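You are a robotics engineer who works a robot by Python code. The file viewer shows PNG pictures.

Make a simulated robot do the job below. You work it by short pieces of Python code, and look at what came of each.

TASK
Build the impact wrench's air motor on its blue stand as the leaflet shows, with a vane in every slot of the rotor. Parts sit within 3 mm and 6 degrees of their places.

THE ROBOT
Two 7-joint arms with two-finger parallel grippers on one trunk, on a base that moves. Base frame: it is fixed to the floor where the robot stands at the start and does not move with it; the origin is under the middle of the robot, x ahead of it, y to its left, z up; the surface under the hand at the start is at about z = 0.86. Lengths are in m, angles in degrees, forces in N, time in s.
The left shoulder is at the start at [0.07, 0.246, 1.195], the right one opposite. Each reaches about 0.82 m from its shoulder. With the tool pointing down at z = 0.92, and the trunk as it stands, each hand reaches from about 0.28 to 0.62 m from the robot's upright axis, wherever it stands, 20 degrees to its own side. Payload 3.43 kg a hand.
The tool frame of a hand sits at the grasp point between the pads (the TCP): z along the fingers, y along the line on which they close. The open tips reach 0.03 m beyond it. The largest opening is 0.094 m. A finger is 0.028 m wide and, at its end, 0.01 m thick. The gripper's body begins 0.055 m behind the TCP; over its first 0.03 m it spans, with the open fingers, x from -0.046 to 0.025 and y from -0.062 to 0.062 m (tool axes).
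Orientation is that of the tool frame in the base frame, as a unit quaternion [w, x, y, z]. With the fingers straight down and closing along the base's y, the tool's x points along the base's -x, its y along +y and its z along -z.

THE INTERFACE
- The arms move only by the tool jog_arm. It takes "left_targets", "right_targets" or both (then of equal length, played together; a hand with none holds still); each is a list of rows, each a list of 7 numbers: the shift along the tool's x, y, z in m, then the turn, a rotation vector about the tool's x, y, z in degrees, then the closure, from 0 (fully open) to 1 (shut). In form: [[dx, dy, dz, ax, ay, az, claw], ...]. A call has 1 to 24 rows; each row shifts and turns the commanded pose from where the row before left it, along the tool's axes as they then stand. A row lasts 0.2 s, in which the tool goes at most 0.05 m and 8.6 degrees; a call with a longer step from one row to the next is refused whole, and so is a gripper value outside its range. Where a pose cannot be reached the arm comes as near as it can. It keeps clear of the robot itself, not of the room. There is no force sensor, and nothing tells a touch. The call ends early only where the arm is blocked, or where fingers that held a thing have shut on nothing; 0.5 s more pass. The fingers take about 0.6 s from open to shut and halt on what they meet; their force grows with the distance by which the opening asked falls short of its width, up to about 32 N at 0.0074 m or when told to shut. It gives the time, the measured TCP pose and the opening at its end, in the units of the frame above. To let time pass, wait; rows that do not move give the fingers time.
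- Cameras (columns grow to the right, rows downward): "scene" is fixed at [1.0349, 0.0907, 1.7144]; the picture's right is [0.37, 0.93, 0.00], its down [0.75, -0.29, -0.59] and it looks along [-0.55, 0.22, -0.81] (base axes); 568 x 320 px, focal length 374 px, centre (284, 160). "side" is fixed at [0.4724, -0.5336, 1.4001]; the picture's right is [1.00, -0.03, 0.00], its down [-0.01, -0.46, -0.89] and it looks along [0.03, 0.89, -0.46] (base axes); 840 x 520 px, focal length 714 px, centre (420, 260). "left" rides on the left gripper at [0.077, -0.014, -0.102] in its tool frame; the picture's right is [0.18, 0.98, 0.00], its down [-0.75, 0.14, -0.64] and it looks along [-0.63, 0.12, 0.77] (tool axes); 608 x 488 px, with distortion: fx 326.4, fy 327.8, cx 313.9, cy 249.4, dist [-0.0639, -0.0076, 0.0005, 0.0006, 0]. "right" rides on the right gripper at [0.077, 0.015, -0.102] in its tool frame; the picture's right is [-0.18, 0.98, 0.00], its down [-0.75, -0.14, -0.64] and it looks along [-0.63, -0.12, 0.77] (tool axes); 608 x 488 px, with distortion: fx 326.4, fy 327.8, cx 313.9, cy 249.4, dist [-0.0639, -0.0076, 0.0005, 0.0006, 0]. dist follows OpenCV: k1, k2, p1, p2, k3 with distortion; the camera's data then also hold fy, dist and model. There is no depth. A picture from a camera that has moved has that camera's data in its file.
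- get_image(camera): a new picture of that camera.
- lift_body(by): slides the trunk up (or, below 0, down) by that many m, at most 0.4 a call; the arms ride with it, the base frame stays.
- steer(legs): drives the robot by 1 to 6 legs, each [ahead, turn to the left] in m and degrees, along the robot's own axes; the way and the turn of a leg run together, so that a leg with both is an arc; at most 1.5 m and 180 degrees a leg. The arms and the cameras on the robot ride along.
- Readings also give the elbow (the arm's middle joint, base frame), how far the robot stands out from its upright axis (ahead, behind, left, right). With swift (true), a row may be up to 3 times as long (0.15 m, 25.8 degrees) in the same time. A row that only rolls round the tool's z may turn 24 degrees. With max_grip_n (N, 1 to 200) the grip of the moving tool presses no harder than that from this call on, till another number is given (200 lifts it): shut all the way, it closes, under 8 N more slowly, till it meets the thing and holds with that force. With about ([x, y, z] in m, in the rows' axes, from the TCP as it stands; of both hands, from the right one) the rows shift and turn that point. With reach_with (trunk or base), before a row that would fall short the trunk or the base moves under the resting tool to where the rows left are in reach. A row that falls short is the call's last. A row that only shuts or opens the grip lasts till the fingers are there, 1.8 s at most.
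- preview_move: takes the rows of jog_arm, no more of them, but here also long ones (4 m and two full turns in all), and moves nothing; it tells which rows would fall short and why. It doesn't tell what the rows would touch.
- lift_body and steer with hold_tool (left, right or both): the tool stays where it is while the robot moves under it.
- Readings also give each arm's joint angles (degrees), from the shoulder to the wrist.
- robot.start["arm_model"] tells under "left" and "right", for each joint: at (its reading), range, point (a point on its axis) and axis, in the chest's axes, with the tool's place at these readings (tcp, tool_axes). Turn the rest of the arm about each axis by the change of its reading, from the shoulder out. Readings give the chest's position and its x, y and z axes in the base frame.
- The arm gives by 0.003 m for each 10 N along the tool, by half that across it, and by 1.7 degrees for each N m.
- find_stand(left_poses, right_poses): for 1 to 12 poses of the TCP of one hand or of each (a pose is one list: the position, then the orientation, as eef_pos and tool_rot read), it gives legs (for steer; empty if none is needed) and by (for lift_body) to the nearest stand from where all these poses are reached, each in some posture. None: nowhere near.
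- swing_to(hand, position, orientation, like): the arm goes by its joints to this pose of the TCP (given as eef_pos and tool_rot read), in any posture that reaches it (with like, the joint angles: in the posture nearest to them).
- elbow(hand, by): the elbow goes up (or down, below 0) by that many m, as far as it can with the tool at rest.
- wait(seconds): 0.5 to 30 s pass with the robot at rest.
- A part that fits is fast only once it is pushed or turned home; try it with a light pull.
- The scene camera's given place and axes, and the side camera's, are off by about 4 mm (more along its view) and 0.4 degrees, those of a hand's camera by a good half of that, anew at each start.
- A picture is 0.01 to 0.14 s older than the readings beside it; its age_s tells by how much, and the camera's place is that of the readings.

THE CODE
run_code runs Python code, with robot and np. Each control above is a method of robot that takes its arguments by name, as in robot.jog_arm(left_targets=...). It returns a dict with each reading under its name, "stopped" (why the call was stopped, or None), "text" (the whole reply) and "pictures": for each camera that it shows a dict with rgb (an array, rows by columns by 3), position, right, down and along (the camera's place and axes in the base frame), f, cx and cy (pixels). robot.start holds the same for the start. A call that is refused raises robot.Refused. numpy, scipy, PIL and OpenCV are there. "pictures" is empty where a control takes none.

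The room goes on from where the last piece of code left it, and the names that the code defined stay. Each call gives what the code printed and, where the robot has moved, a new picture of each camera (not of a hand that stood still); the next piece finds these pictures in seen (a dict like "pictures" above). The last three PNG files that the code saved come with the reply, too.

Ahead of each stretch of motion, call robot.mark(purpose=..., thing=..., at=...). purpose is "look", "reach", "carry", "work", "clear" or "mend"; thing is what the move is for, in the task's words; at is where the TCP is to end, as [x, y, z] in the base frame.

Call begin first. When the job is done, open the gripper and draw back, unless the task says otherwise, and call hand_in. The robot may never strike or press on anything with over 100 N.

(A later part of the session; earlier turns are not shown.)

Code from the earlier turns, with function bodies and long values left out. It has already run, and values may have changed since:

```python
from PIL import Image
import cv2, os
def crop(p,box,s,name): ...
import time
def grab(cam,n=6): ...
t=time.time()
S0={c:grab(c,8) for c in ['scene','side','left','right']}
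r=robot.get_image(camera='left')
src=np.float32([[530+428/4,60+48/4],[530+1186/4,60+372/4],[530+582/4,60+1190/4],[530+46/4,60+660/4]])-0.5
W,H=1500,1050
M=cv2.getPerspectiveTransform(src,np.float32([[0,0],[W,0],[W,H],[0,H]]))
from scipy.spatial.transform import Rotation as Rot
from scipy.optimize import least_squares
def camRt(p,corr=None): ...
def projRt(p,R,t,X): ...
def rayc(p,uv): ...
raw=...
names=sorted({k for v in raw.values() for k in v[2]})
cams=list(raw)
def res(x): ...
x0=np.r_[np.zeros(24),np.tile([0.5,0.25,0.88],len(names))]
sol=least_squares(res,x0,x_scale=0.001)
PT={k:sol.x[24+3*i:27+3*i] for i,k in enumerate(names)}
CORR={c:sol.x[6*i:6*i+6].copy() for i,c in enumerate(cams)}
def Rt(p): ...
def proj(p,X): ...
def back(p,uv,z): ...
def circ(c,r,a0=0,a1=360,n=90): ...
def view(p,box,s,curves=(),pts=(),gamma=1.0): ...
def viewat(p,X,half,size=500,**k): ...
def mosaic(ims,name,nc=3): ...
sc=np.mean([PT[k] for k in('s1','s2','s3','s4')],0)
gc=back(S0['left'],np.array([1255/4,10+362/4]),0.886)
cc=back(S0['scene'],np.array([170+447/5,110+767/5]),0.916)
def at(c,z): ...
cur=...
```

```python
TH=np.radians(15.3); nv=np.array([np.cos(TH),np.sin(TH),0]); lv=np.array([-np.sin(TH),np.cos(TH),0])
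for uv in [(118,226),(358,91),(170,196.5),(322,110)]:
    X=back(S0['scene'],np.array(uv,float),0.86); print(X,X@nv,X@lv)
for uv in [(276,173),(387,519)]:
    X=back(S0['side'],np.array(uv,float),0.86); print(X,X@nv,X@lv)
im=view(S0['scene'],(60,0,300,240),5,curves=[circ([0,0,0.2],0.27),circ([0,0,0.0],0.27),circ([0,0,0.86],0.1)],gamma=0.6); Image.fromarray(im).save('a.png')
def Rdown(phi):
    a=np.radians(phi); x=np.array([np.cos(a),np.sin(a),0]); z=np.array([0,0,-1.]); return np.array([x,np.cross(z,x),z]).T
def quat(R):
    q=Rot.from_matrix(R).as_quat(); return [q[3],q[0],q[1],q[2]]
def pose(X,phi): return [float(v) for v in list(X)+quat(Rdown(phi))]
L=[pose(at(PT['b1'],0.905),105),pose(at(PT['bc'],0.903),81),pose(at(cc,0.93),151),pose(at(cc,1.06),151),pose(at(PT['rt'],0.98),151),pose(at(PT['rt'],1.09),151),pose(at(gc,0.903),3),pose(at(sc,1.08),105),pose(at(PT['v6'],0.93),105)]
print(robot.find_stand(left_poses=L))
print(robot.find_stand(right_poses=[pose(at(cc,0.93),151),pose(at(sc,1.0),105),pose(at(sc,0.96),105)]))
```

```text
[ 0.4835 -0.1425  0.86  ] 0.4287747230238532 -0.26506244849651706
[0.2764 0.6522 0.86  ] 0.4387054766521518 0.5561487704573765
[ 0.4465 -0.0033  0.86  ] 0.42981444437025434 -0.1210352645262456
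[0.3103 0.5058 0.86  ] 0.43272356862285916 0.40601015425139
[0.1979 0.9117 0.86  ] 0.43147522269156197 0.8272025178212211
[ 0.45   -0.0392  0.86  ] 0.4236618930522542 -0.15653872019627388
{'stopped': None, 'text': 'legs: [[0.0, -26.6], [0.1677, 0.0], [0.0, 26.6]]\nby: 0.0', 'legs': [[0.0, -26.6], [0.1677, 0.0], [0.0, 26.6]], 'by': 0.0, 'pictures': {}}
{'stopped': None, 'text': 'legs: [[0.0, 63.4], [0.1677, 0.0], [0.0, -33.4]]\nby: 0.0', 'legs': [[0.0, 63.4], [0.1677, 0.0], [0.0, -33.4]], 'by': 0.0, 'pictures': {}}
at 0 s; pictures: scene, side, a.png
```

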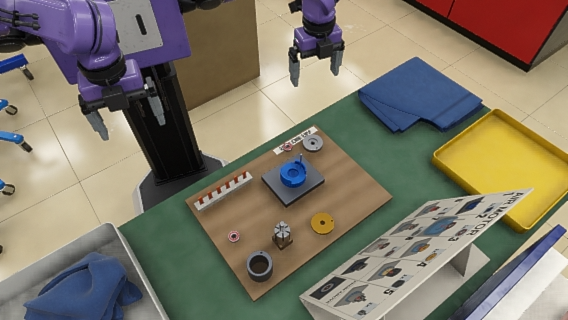

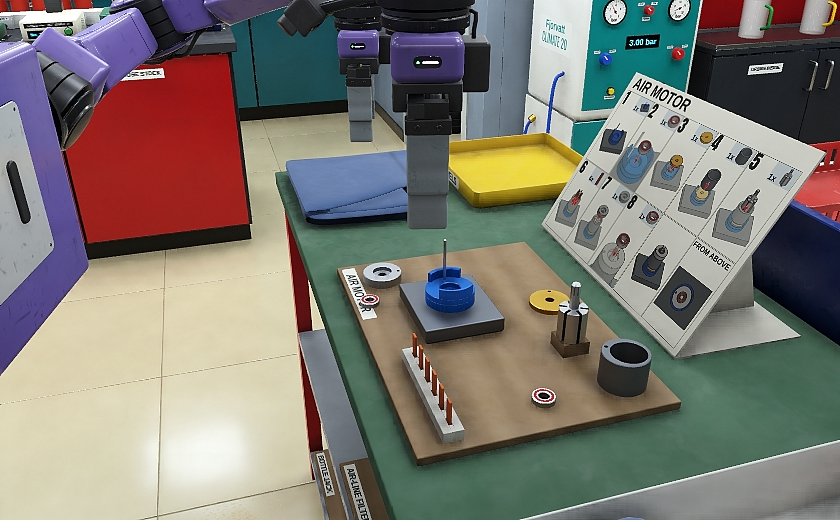

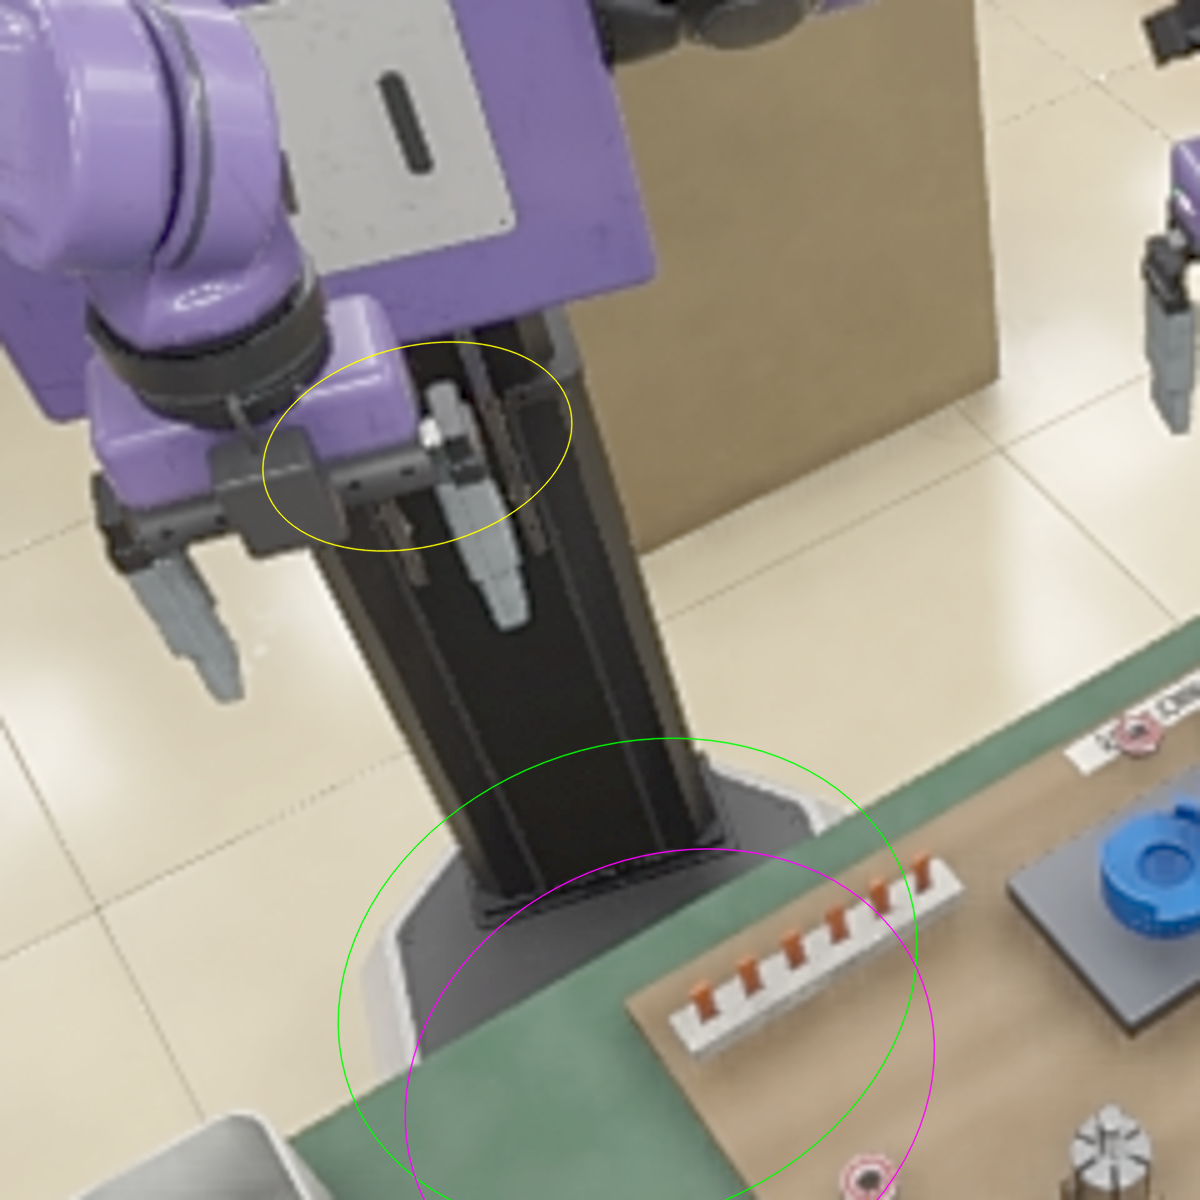

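```python
def Rq(q): return Rot.from_quat([q[1],q[2],q[3],q[0]]).as_matrix()
ST=dict(robot.start)
def meas(h,r=None):
    r=r or ST
    return np.array(r[h+'_eef_pos'],float),Rq(r[h+'_tool_rot'])
def rowto(p0,R0,p1,R1,cl): return [float(v) for v in list(R0.T@(np.array(p1)-p0))+list(np.degrees(Rot.from_matrix(R0.T@R1).as_rotvec()))+[cl]]
def prev(h,wps,off=(0,0,0)):
    p,R=meas(h); rows=[]
    for X,phi in wps:
        X=np.array(X)-off; R1=Rdown(phi) if np.isscalar(phi) else phi
        rows.append(rowto(p,R,X,R1,0)); p,R=X,R1
    return robot.preview_move(**{h+'_targets':rows})
off=np.array([0.11,0,0])
r=prev('left',[(at(PT['b1'],0.905),105),(at(sc,0.95),105),(at(PT['bc'],0.903),81),(at(sc,1.02),105),(at(cc,0.92),151),(at(cc,1.06),151),(at(sc,1.06),105),(at(PT['rt'],0.98),151),(at(gc,0.903),3),(at(sc,1.08),105),(at(PT['v6'],0.93),105)],off)
print(r['text'])
r=prev('left',[(at(sc,1.05),105),(at(sc,1.05),15),(at(sc,1.05),-75),(at(sc,1.05),-105),(at(sc,1.05),-135),(at(sc,1.05),-165),(at(sc,1.05),-195)],off)
print(r['text'])
r=prev('left',[(at(sc,1.05),165),(at(sc,1.05),195),(at(sc,1.05),225),(at(sc,1.05),255)],off)
print(r['text'])
print(ST['left_tool_rot'],ST['left_eef_pos'],S0['left']['position'].tolist(),S0['left']['right'].tolist())
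```

```text
every row is in reach
left hand would fall short: row 7 (row 7: joint 7 at its end (1 is at the shoulder); short by 0.001 m and 10.0 degrees; another posture of the arm reaches the last pose; with reach_with the robot looks for a place from which the rows are in reach)
left hand would fall short: row 2, 3, 4 (row 2: joint 3, 7 at its end (1 is at the shoulder); short by 0.003 m and 9.0 degrees; another posture of the arm reaches the last pose; with reach_with the robot looks for a place from which the rows are in reach)
[0.001, -0.001, 1.0, 0.0] [0.4187, 0.4126, 1.1378] [0.3419, 0.3981, 1.2392] [-0.1822, 0.9832, 0.0005]
at 0 s; pictures: scene, side
```

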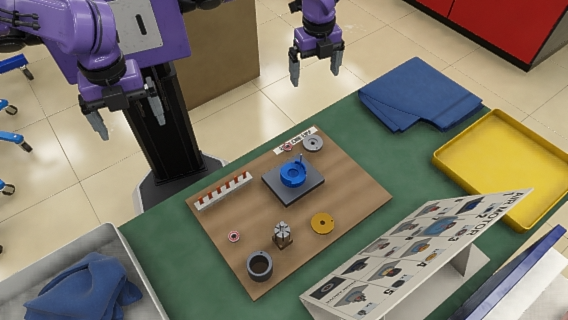

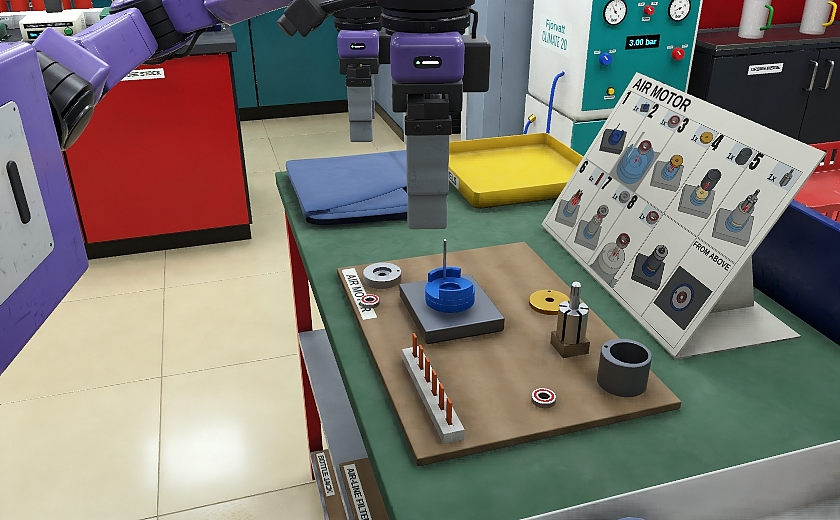

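```python
def tool2w(h,X,r=None):
    p,R=meas(h,r); return p+np.asarray(X)@R.T
def fing(g):
    out=[]
    for s in(-1,1):
        y=s*g/2
        out.append(np.array([[.014,y,-.03],[.014,y,.03],[-.014,y,.03],[-.014,y,-.03]]))
        out.append(np.array([[.014,y,.03],[.014,y+s*.01,.03],[-.014,y+s*.01,.03],[-.014,y,.03]]))
    return out
fl=[tool2w('left',f) for f in fing(0.094)]; fr=[tool2w('right',f) for f in fing(0.094)]
pl=dict(S0['left']); pl['Rt']=camRt(pl)
mosaic([view(pl,(120,120,260,300),6,curves=fl,gamma=0.7),view(pl,(380,150,520,330),6,curves=fl,gamma=0.7)],'a.png')
mosaic([view(S0['side'],(380,80,480,240),7,curves=fr,gamma=0.7),view(S0['side'],(330,60,400,150),12,curves=fl,gamma=0.7)],'b.png')
mosaic([view(S0['scene'],(280,30,350,95),12,curves=fl,gamma=0.7),view(S0['scene'],(70,70,180,150),8,curves=fr,gamma=0.7)],'c.png')
```

```text
at 0 s; pictures: a.png, b.png, c.png
```

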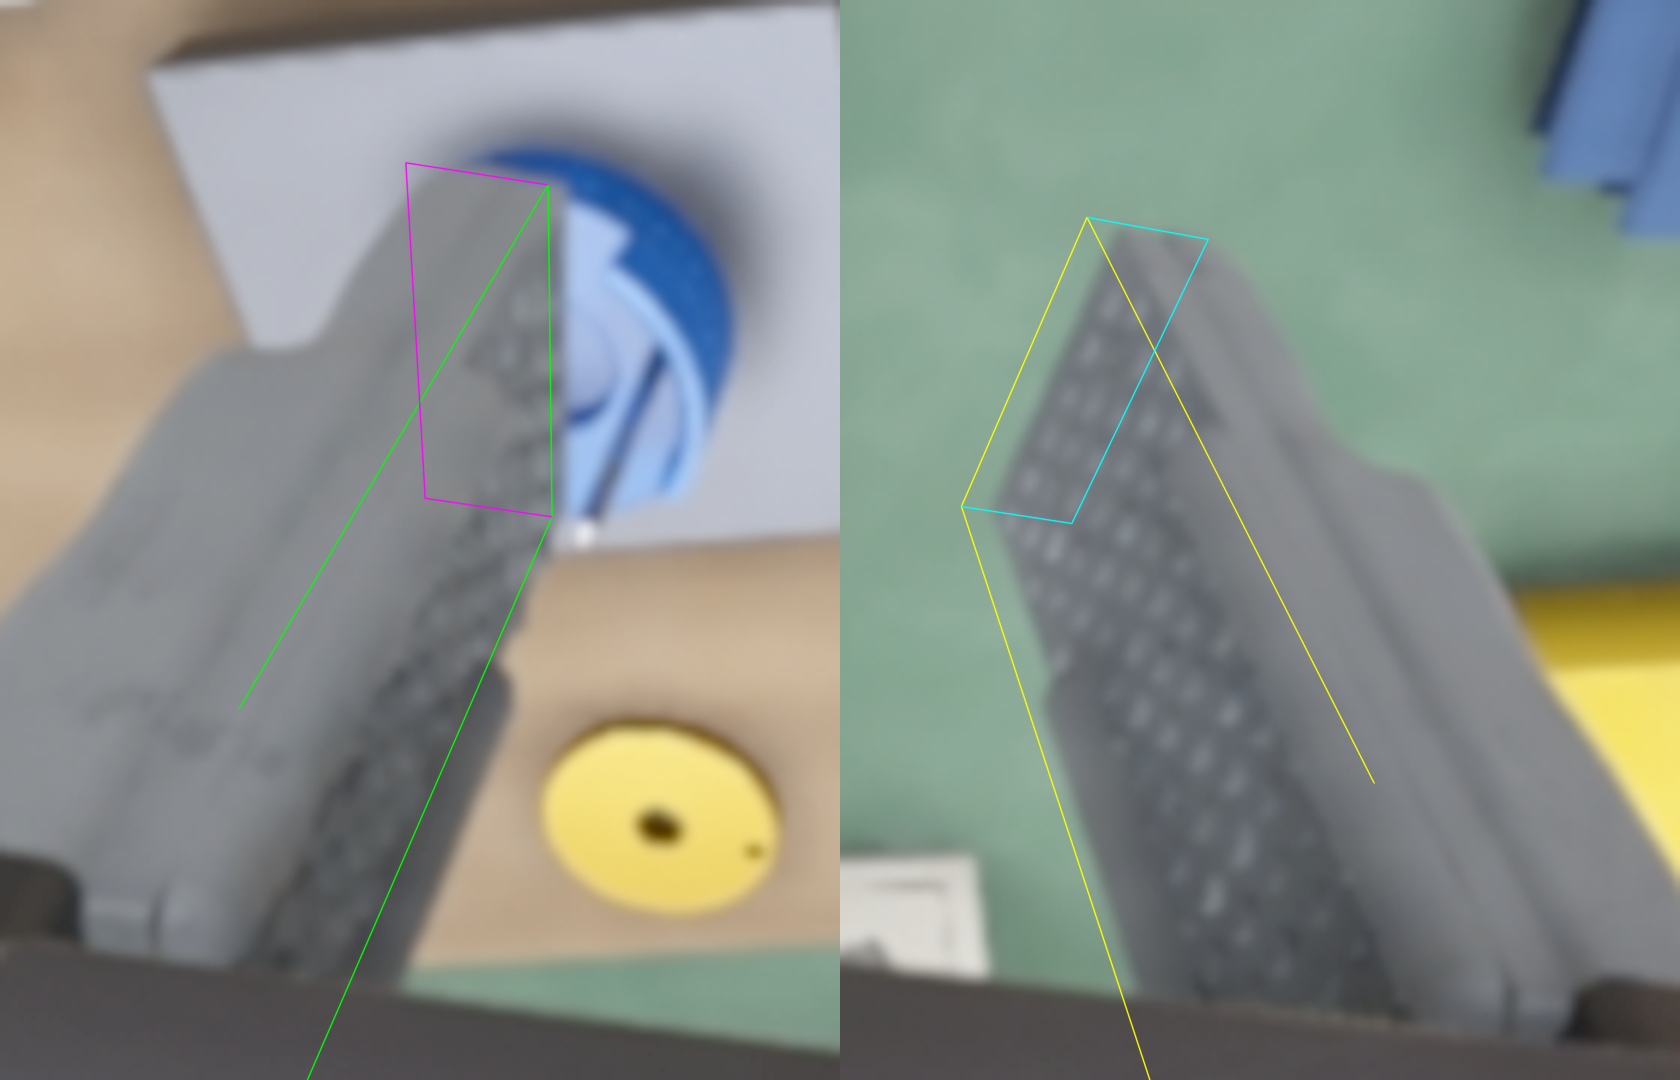

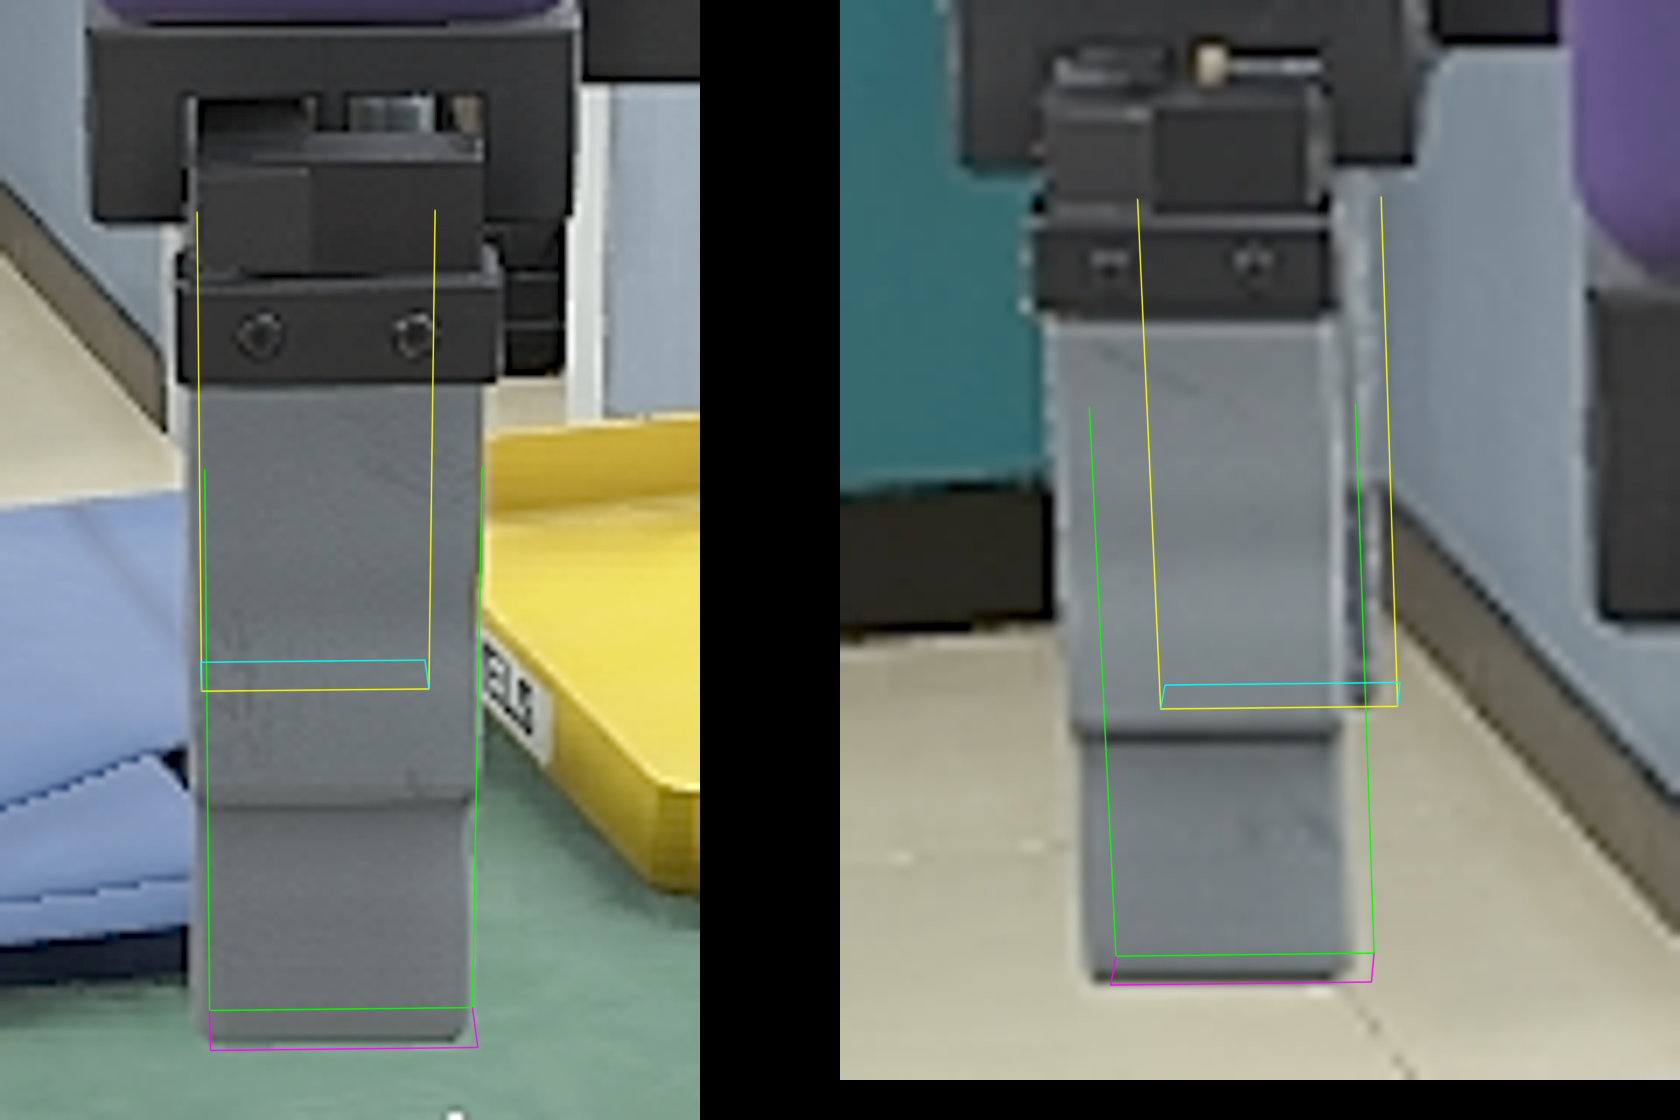

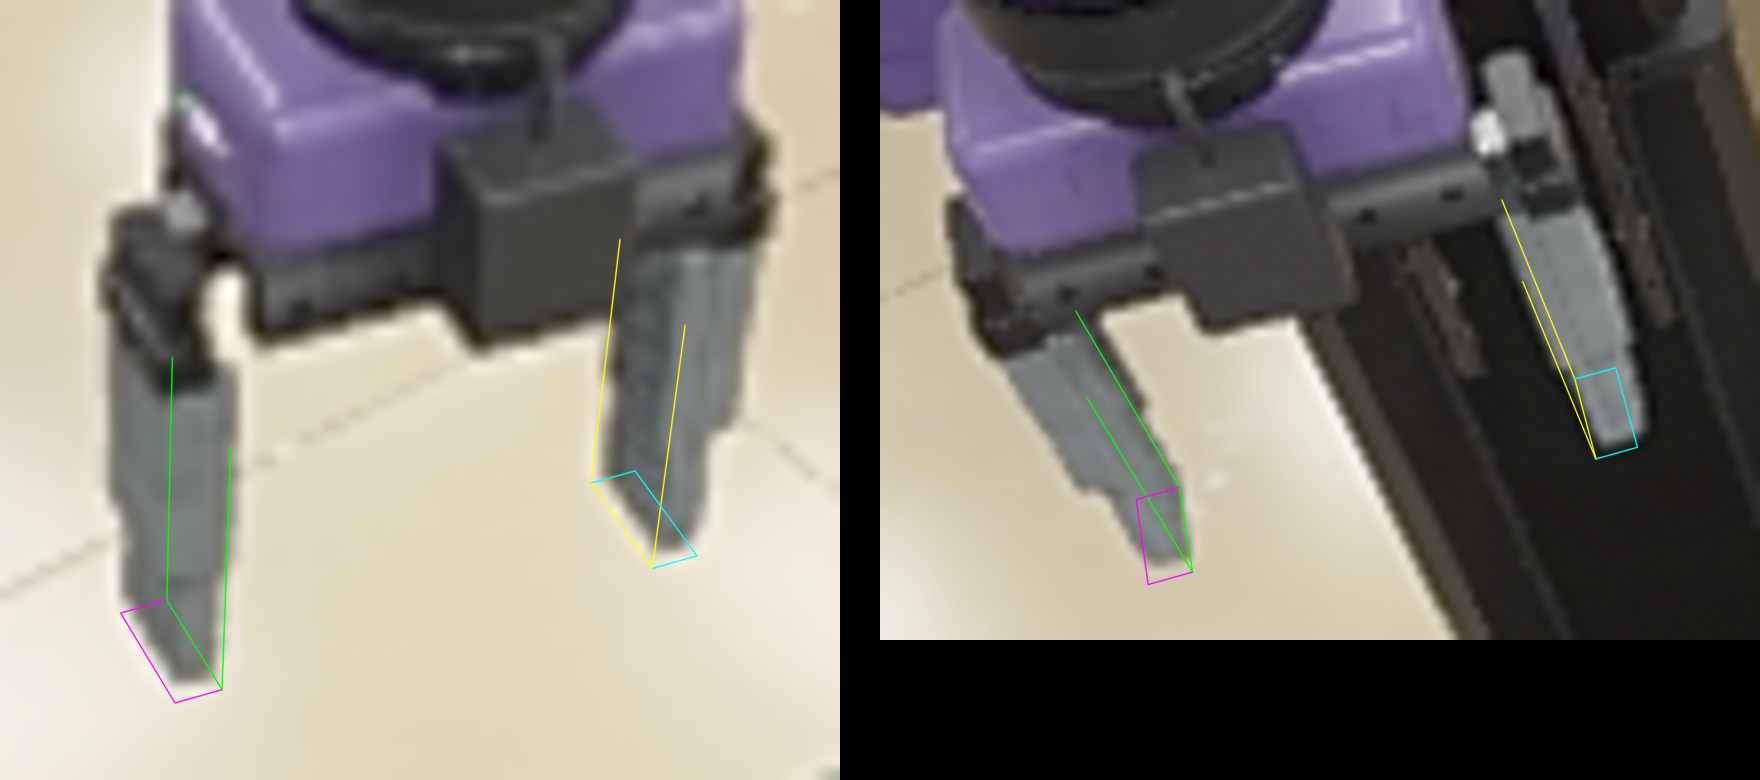

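```python
V={}   # stored views
for c in S0:
    V[c+'0']=S0[c]
    if c in('left','right'): S0[c]['tool']=meas(c); S0[c]['gap']=ST[c+'_finger_gap']
def snap(name,cams=('left','side','scene'),n=4):
    for c in cams:
        p=grab(c,n); p['cam']=c
        h=c if c in('left','right') else 'left'
        p['tool']=meas(h); p['gap']=ST[h+'_finger_gap']; p['cmd']=None if 'CMD' not in globals() else CMD[h].copy()
        V[c+'_'+name]=p
def yawof(R): return np.degrees(np.arctan2(R[1,0],R[0,0]))
robot.mark(purpose='reach',thing='first bearing',at=[0.42,0.344,0.906])
r=robot.steer(legs=[[0.11,0]]); ST=r
print(r['text'])
snap('drv',('left','right','side','scene'))
```

```text
clock: 1.9
left_eef_pos: [0.529, 0.4116, 1.1378]
left_tool_rot: [0.002, 0.0, 1.0, 0.0]
left_finger_gap: 0.0939
left_joint angles: [142.9, 83.1, 56.1, 110.2, 52.5, 133.7, 157.4]
left_elbow: [0.2323, 0.5303, 1.233]
right_eef_pos: [0.5991, -0.0041, 1.2072]
right_tool_rot: [0.0, 0.002, 1.0, 0.001]
right_finger_gap: 0.0942
right_joint angles: [140.2, 6.8, 56.6, 77.4, 112.8, 101.2, -159.3]
right_elbow: [0.3809, -0.2565, 1.4071]
trunk travel left (down, up): [-0.775, 0.065]
robot x, y, heading: [0.1118, 0.0014, -0.2]
stands out: [0.541, 0.272, 0.597, 0.332]
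chest position: [0.1116, 0.0006, 1.1948]
chest axes: [[1.0, -0.0016, 0.0011], [0.0016, 1.0, -0.0001], [-0.0011, 0.0001, 1.0]]
at 2 s; pictures: scene, right, left, side
```

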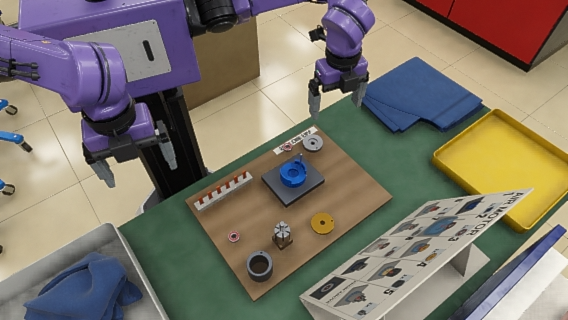

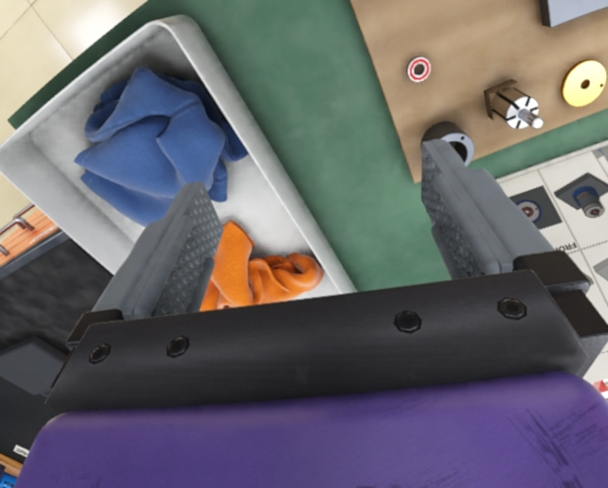

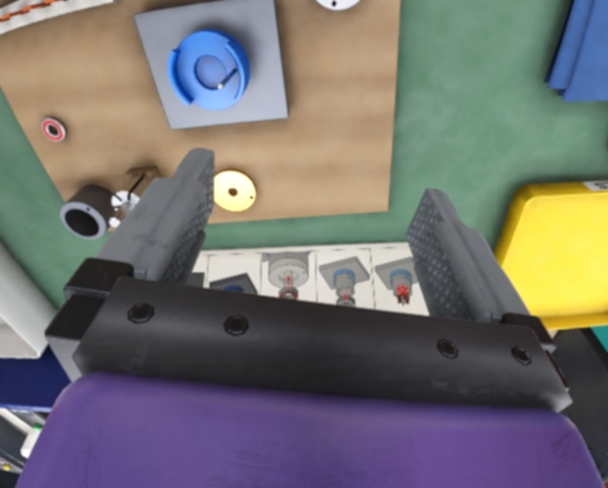

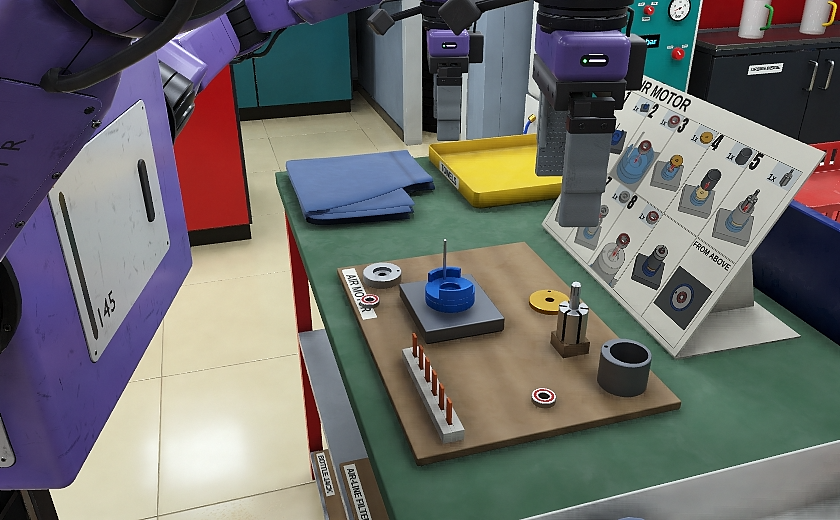

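```python
GMAX=0.094
CMD={'left':np.array([0.529,0.412,1.1378,180.,GMAX]),'right':np.array([0.599,-0.0036,1.2065,180.,GMAX])}
LOG=[]
def plan(h,wps,v=0.22,acc=0.5,w=40.):
    """wps: (xyz,yaw,gap[,blend[,speed]]) -> states every 0.2 s, corners rounded, eased at both ends"""
    K=[CMD[h].copy()]; B=[0]; Vs=[v]
    for q in wps:
        s=K[-1].copy()
        if q[0] is not None: s[:3]=q[0]
        if q[1] is not None: s[3]=q[1]
        if q[2] is not None: s[4]=q[2]
        K.append(s); B.append(q[3] if len(q)>3 else 0); Vs.append(q[4] if len(q)>4 else v)
    D=[K[0]]; VV=[Vs[1]]
    for i in range(1,len(K)):
        a=D[-1]; b=K[i]
        if i<len(K)-1 and B[i]>0:
            la=np.linalg.norm((b-a)[:3]); lc=np.linalg.norm((K[i+1]-b)[:3])
            e=b+(a-b)*min(1,B[i]/max(la,1e-9)); f=b+(K[i+1]-b)*min(0.5 if i<len(K)-2 and B[i+1]>0 else 1,B[i]/max(lc,1e-9))
            for t in np.linspace(0,1,41)[1:]: D.append(a+(e-a)*t); VV.append(Vs[i])
            for t in np.linspace(0,1,41)[1:]: D.append((1-t)**2*e+2*t*(1-t)*b+t*t*f); VV.append(max(Vs[i],Vs[i+1]))
        else:
            for t in np.linspace(0,1,61)[1:]: D.append(a+(b-a)*t); VV.append(Vs[i])
    D=np.array(D); VV=np.array(VV); d=np.diff(D,axis=0)
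    ds=np.maximum(np.linalg.norm(d[:,:3],axis=1),np.abs(d[:,3])*0.22/w)+1e-9
    u=VV.copy(); u[0]=u[-1]=0
    for i in range(1,len(u)): u[i]=min(u[i],np.sqrt(u[i-1]**2+2*acc*ds[i-1]))
    for i in range(len(u)-2,-1,-1): u[i]=min(u[i],np.sqrt(u[i+1]**2+2*acc*ds[i]))
    T=np.r_[0,np.cumsum(2*ds/(u[1:]+u[:-1]))]; n=max(1,int(np.ceil(T[-1]/0.2-0.05)))
    ts=np.linspace(0,T[-1],n+1)[1:]
    return np.stack([np.interp(ts,T,D[:,j]) for j in range(5)],-1)
def torows(h,S):
    rows=[]; a=CMD[h]
    for s in S:
        d=Rdown(a[3]).T@(s[:3]-a[:3])
        rows.append([float(x) for x in(*d,0,0,-(s[3]-a[3]),np.clip(1-s[4]/GMAX,0,1))]); a=s
    return rows
def report(h='left'):
    p,R=meas(h); c=CMD[h]
    print(f"t={ST['clock']} stopped={ST['stopped']} cmd={c} meas-cmd mm={np.round((p-c[:3])*1000,1)} rot(world) deg={np.round(np.degrees(Rot.from_matrix(R@Rdown(c[3]).T).as_rotvec()),2)} gap={ST[h+'_finger_gap']} chest z={ST['chest position'][2]} q={ST[h+'_joint angles']}")
def play(SL=None,SR=None,**kw):
    global ST
    n=max(len(s) for s in(SL,SR) if s is not None)
    S={h:np.vstack([s]+[s[-1:]]*(n-len(s))) for h,s in(('left',SL),('right',SR)) if s is not None}
    for i in range(0,n,24):
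        ST=robot.jog_arm(**{h+'_targets':torows(h,s[i:i+24]) for h,s in S.items()},**kw)
        for h,s in S.items(): CMD[h]=s[i:i+24][-1].copy()
        LOG.append((CMD['left'].copy(),{k:v for k,v in ST.items() if k!='pictures'}))
        if ST['stopped']:
            report(); print(ST['text']); raise RuntimeError('stopped')
    print(n,'rows',end=' '); report()
def go(*wps,v=0.22,**kw): play(plan('left',wps,v=v),**kw)
PH=105.3
SL=plan('left',[([0.428,0.35,1.02],PH+10,0.046,0.04),(at(PT['b1'],0.945),PH,0.042)])
SR=plan('right',[([0.65,-0.16,1.21],None,None)])
print(len(SL),len(SR))
print(robot.preview_move(left_targets=torows('left',SL))['text'],robot.preview_move(right_targets=torows('right',SR))['text'])
robot.mark(purpose='reach',thing='first bearing',at=[0.42,0.344,0.906])
play(SL,SR); report('right')
snap('b1h',('left','right','side','scene'))
```

```text
12 6
every row is in reach right hand would fall short: row 5 (row 5: joint 7 at its end (1 is at the shoulder); short by 0.01 m and 1.0 degrees; another posture of the arm reaches the last pose; with reach_with the robot looks for a place from which the rows are in reach)
12 rows t=4.6 stopped=None cmd=[  0.42     0.3443   0.945  105.3      0.042 ] meas-cmd mm=[ 50.6  32.  122.2] rot(world) deg=[-0.4  -0.14 36.16] gap=0.0663 chest z=1.1954 q=[140.5, 97.5, 53.4, 129.8, 46.7, 131.0, 128.8]
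t=4.6 stopped=None cmd=[  0.65   -0.16    1.21  180.      0.094] meas-cmd mm=[-1.  11.5  2.4] rot(world) deg=[ 0.57 -1.15 -1.6 ] gap=0.0942 chest z=1.1954 q=[127.6, 30.8, 70.6, 80.3, 81.1, 117.6, -172.2]
at 5 s; pictures: scene, right, left, side
```

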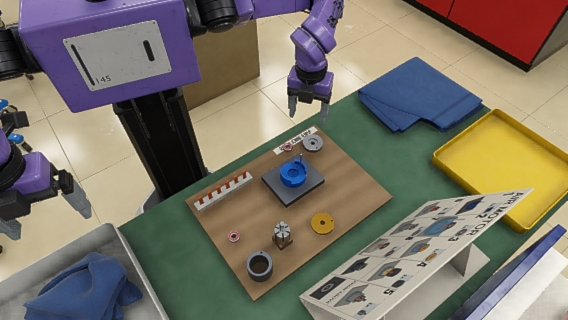

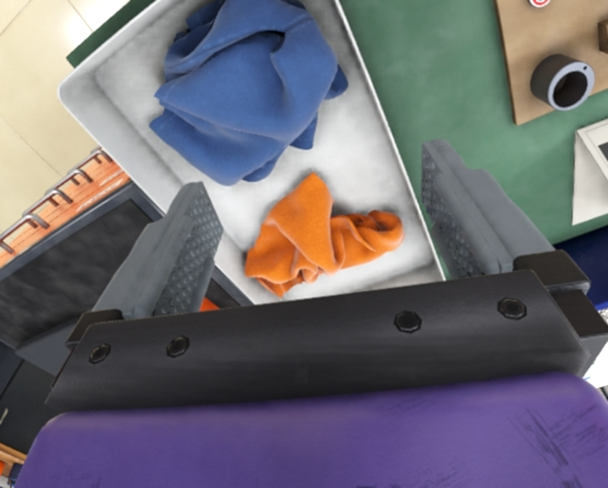

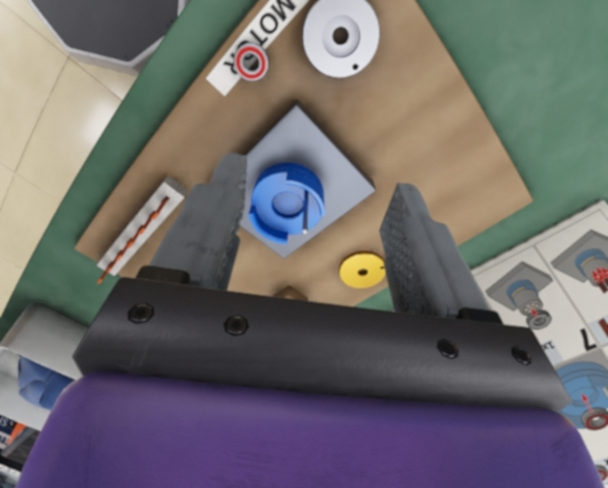

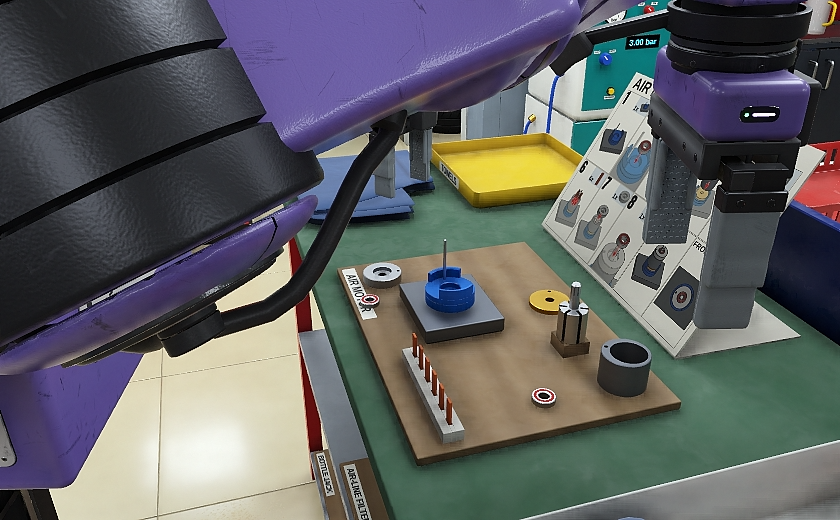

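```python
print(ST['text']); print(ST.keys()); print(SL)
for c in('left','right','side','scene'): V[c+'_mid']=V.pop(c+'_b1h')
crop(V['left_mid'],(470,200,608,440),6,'a.png')
```

```text
clock: 4.6
left_eef_pos: [0.4706, 0.3763, 1.0672]
left_tool_rot: [0.003, 0.33, 0.944, -0.002]
left_finger_gap: 0.0663
left_joint angles: [140.5, 97.5, 53.4, 129.8, 46.7, 131.0, 128.8]
left_elbow: [0.1876, 0.536, 1.1748]
right_eef_pos: [0.649, -0.1485, 1.2124]
right_tool_rot: [0.01, 0.014, 1.0, 0.005]
right_finger_gap: 0.0942
right_joint angles: [127.6, 30.8, 70.6, 80.3, 81.1, 117.6, -172.2]
right_elbow: [0.394, -0.3713, 1.3446]
right hand out of reach, approached as far as the arm can: row 6 (row 6: joint 7 at its end (1 is at the shoulder); short by 0.01 m and 2.0 degrees)
left joints allow a turn about the tool's z of: [300.0, -40.0]
right joints allow a turn about the tool's z of: [360.0, 0.0]
trunk travel left (down, up): [-0.775, 0.065]
robot x, y, heading: [0.1118, 0.0014, -0.2]
stands out: [0.587, 0.272, 0.606, 0.447]
chest position: [0.1122, -0.0006, 1.1954]
chest axes: [[1.0, -0.0016, 0.0002], [0.0016, 1.0, -0.0007], [-0.0002, 0.0007, 1.0]]
dict_keys(['stopped', 'text', 'clock', 'left_eef_pos', 'left_tool_rot', 'left_finger_gap', 'left_joint angles', 'left_elbow', 'right_eef_pos', 'right_tool_rot', 'right_finger_gap', 'right_joint angles', 'right_elbow', 'right hand out of reach, approached as far as the arm can', "left joints allow a turn about the tool's z of", "right joints allow a turn about the tool's z of", 'trunk travel left (down, up)', 'robot x, y, heading', 'stands out', 'chest position', 'chest axes', 'pictures'])
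[[  0.5262   0.4103   1.1345 178.1887   0.0927]
 [  0.518    0.4052   1.125  172.9541   0.0888]
 [  0.5059   0.3978   1.1109 165.2015   0.083 ]
 [  0.4936   0.3903   1.0965 157.3335   0.0772]
 [  0.4813   0.3827   1.0822 149.4655   0.0713]
 [  0.4691   0.3752   1.0679 141.5975   0.0655]
 [  0.4568   0.3677   1.0536 133.7294   0.0597]
 [  0.4446   0.3602   1.0384 125.8614   0.0539]
 [  0.4332   0.3531   1.0176 117.9934   0.0484]
 [  0.4241   0.3472   0.9834 110.4338   0.0441]
 [  0.421    0.345    0.9546 106.5789   0.0425]
 [  0.42     0.3443   0.945  105.3      0.042 ]]
at 5 s; pictures: a.png
```

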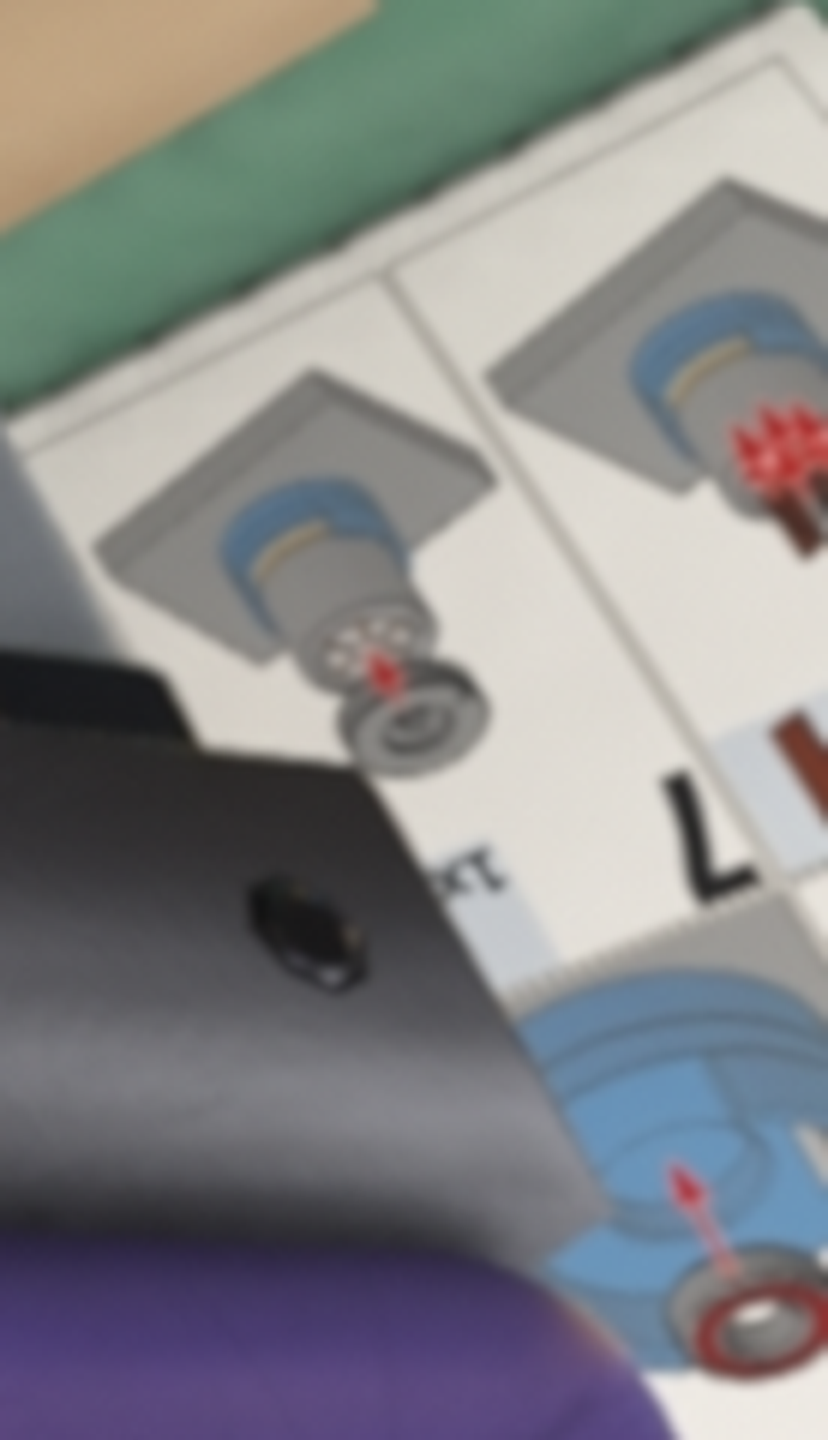

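```python
CMD['left']=SL[5].copy()
for c in('left','side','scene'): V[c+'_mid']['cmd']=SL[5].copy()
LOG[-1]=(SL[5].copy(),LOG[-1][1])
def play(S,**kw):
    global ST
    for i in range(0,len(S),24):
        rows=torows('left',S[i:i+24])
        t=robot.preview_move(left_targets=rows)['text']
        if 'every row is in reach' not in t: raise RuntimeError('not moved: '+t)
        ST=robot.jog_arm(left_targets=rows,**kw)
        CMD['left']=S[i:i+24][-1].copy()
        LOG.append((CMD['left'].copy(),{k:v for k,v in ST.items() if k!='pictures'}))
        extra=[k for k in ST if k not in robot.start]
        if extra: print({k:ST[k] for k in extra})
        if ST['stopped'] or 'out of reach' in ST['text']:
            report(); print(ST['text']); raise RuntimeError('stopped')
    print(len(S),'rows',end=' '); report()
go(([0.428,0.35,1.02],PH+10,0.046,0.04),(at(PT['b1'],0.945),PH,0.042))
snap('b1h')
```

```text
{"left joints allow a turn about the tool's z of": [290.0, -110.0]}
7 rows t=6.7 stopped=None cmd=[  0.42     0.3443   0.945  105.3      0.042 ] meas-cmd mm=[ 0.6  1.  -1.8] rot(world) deg=[-0.02  0.16  0.07] gap=0.0412 chest z=1.1945 q=[128.5, 108.6, 41.3, 141.4, 37.3, 112.1, 106.5]
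at 7 s; pictures: scene, left, side
```

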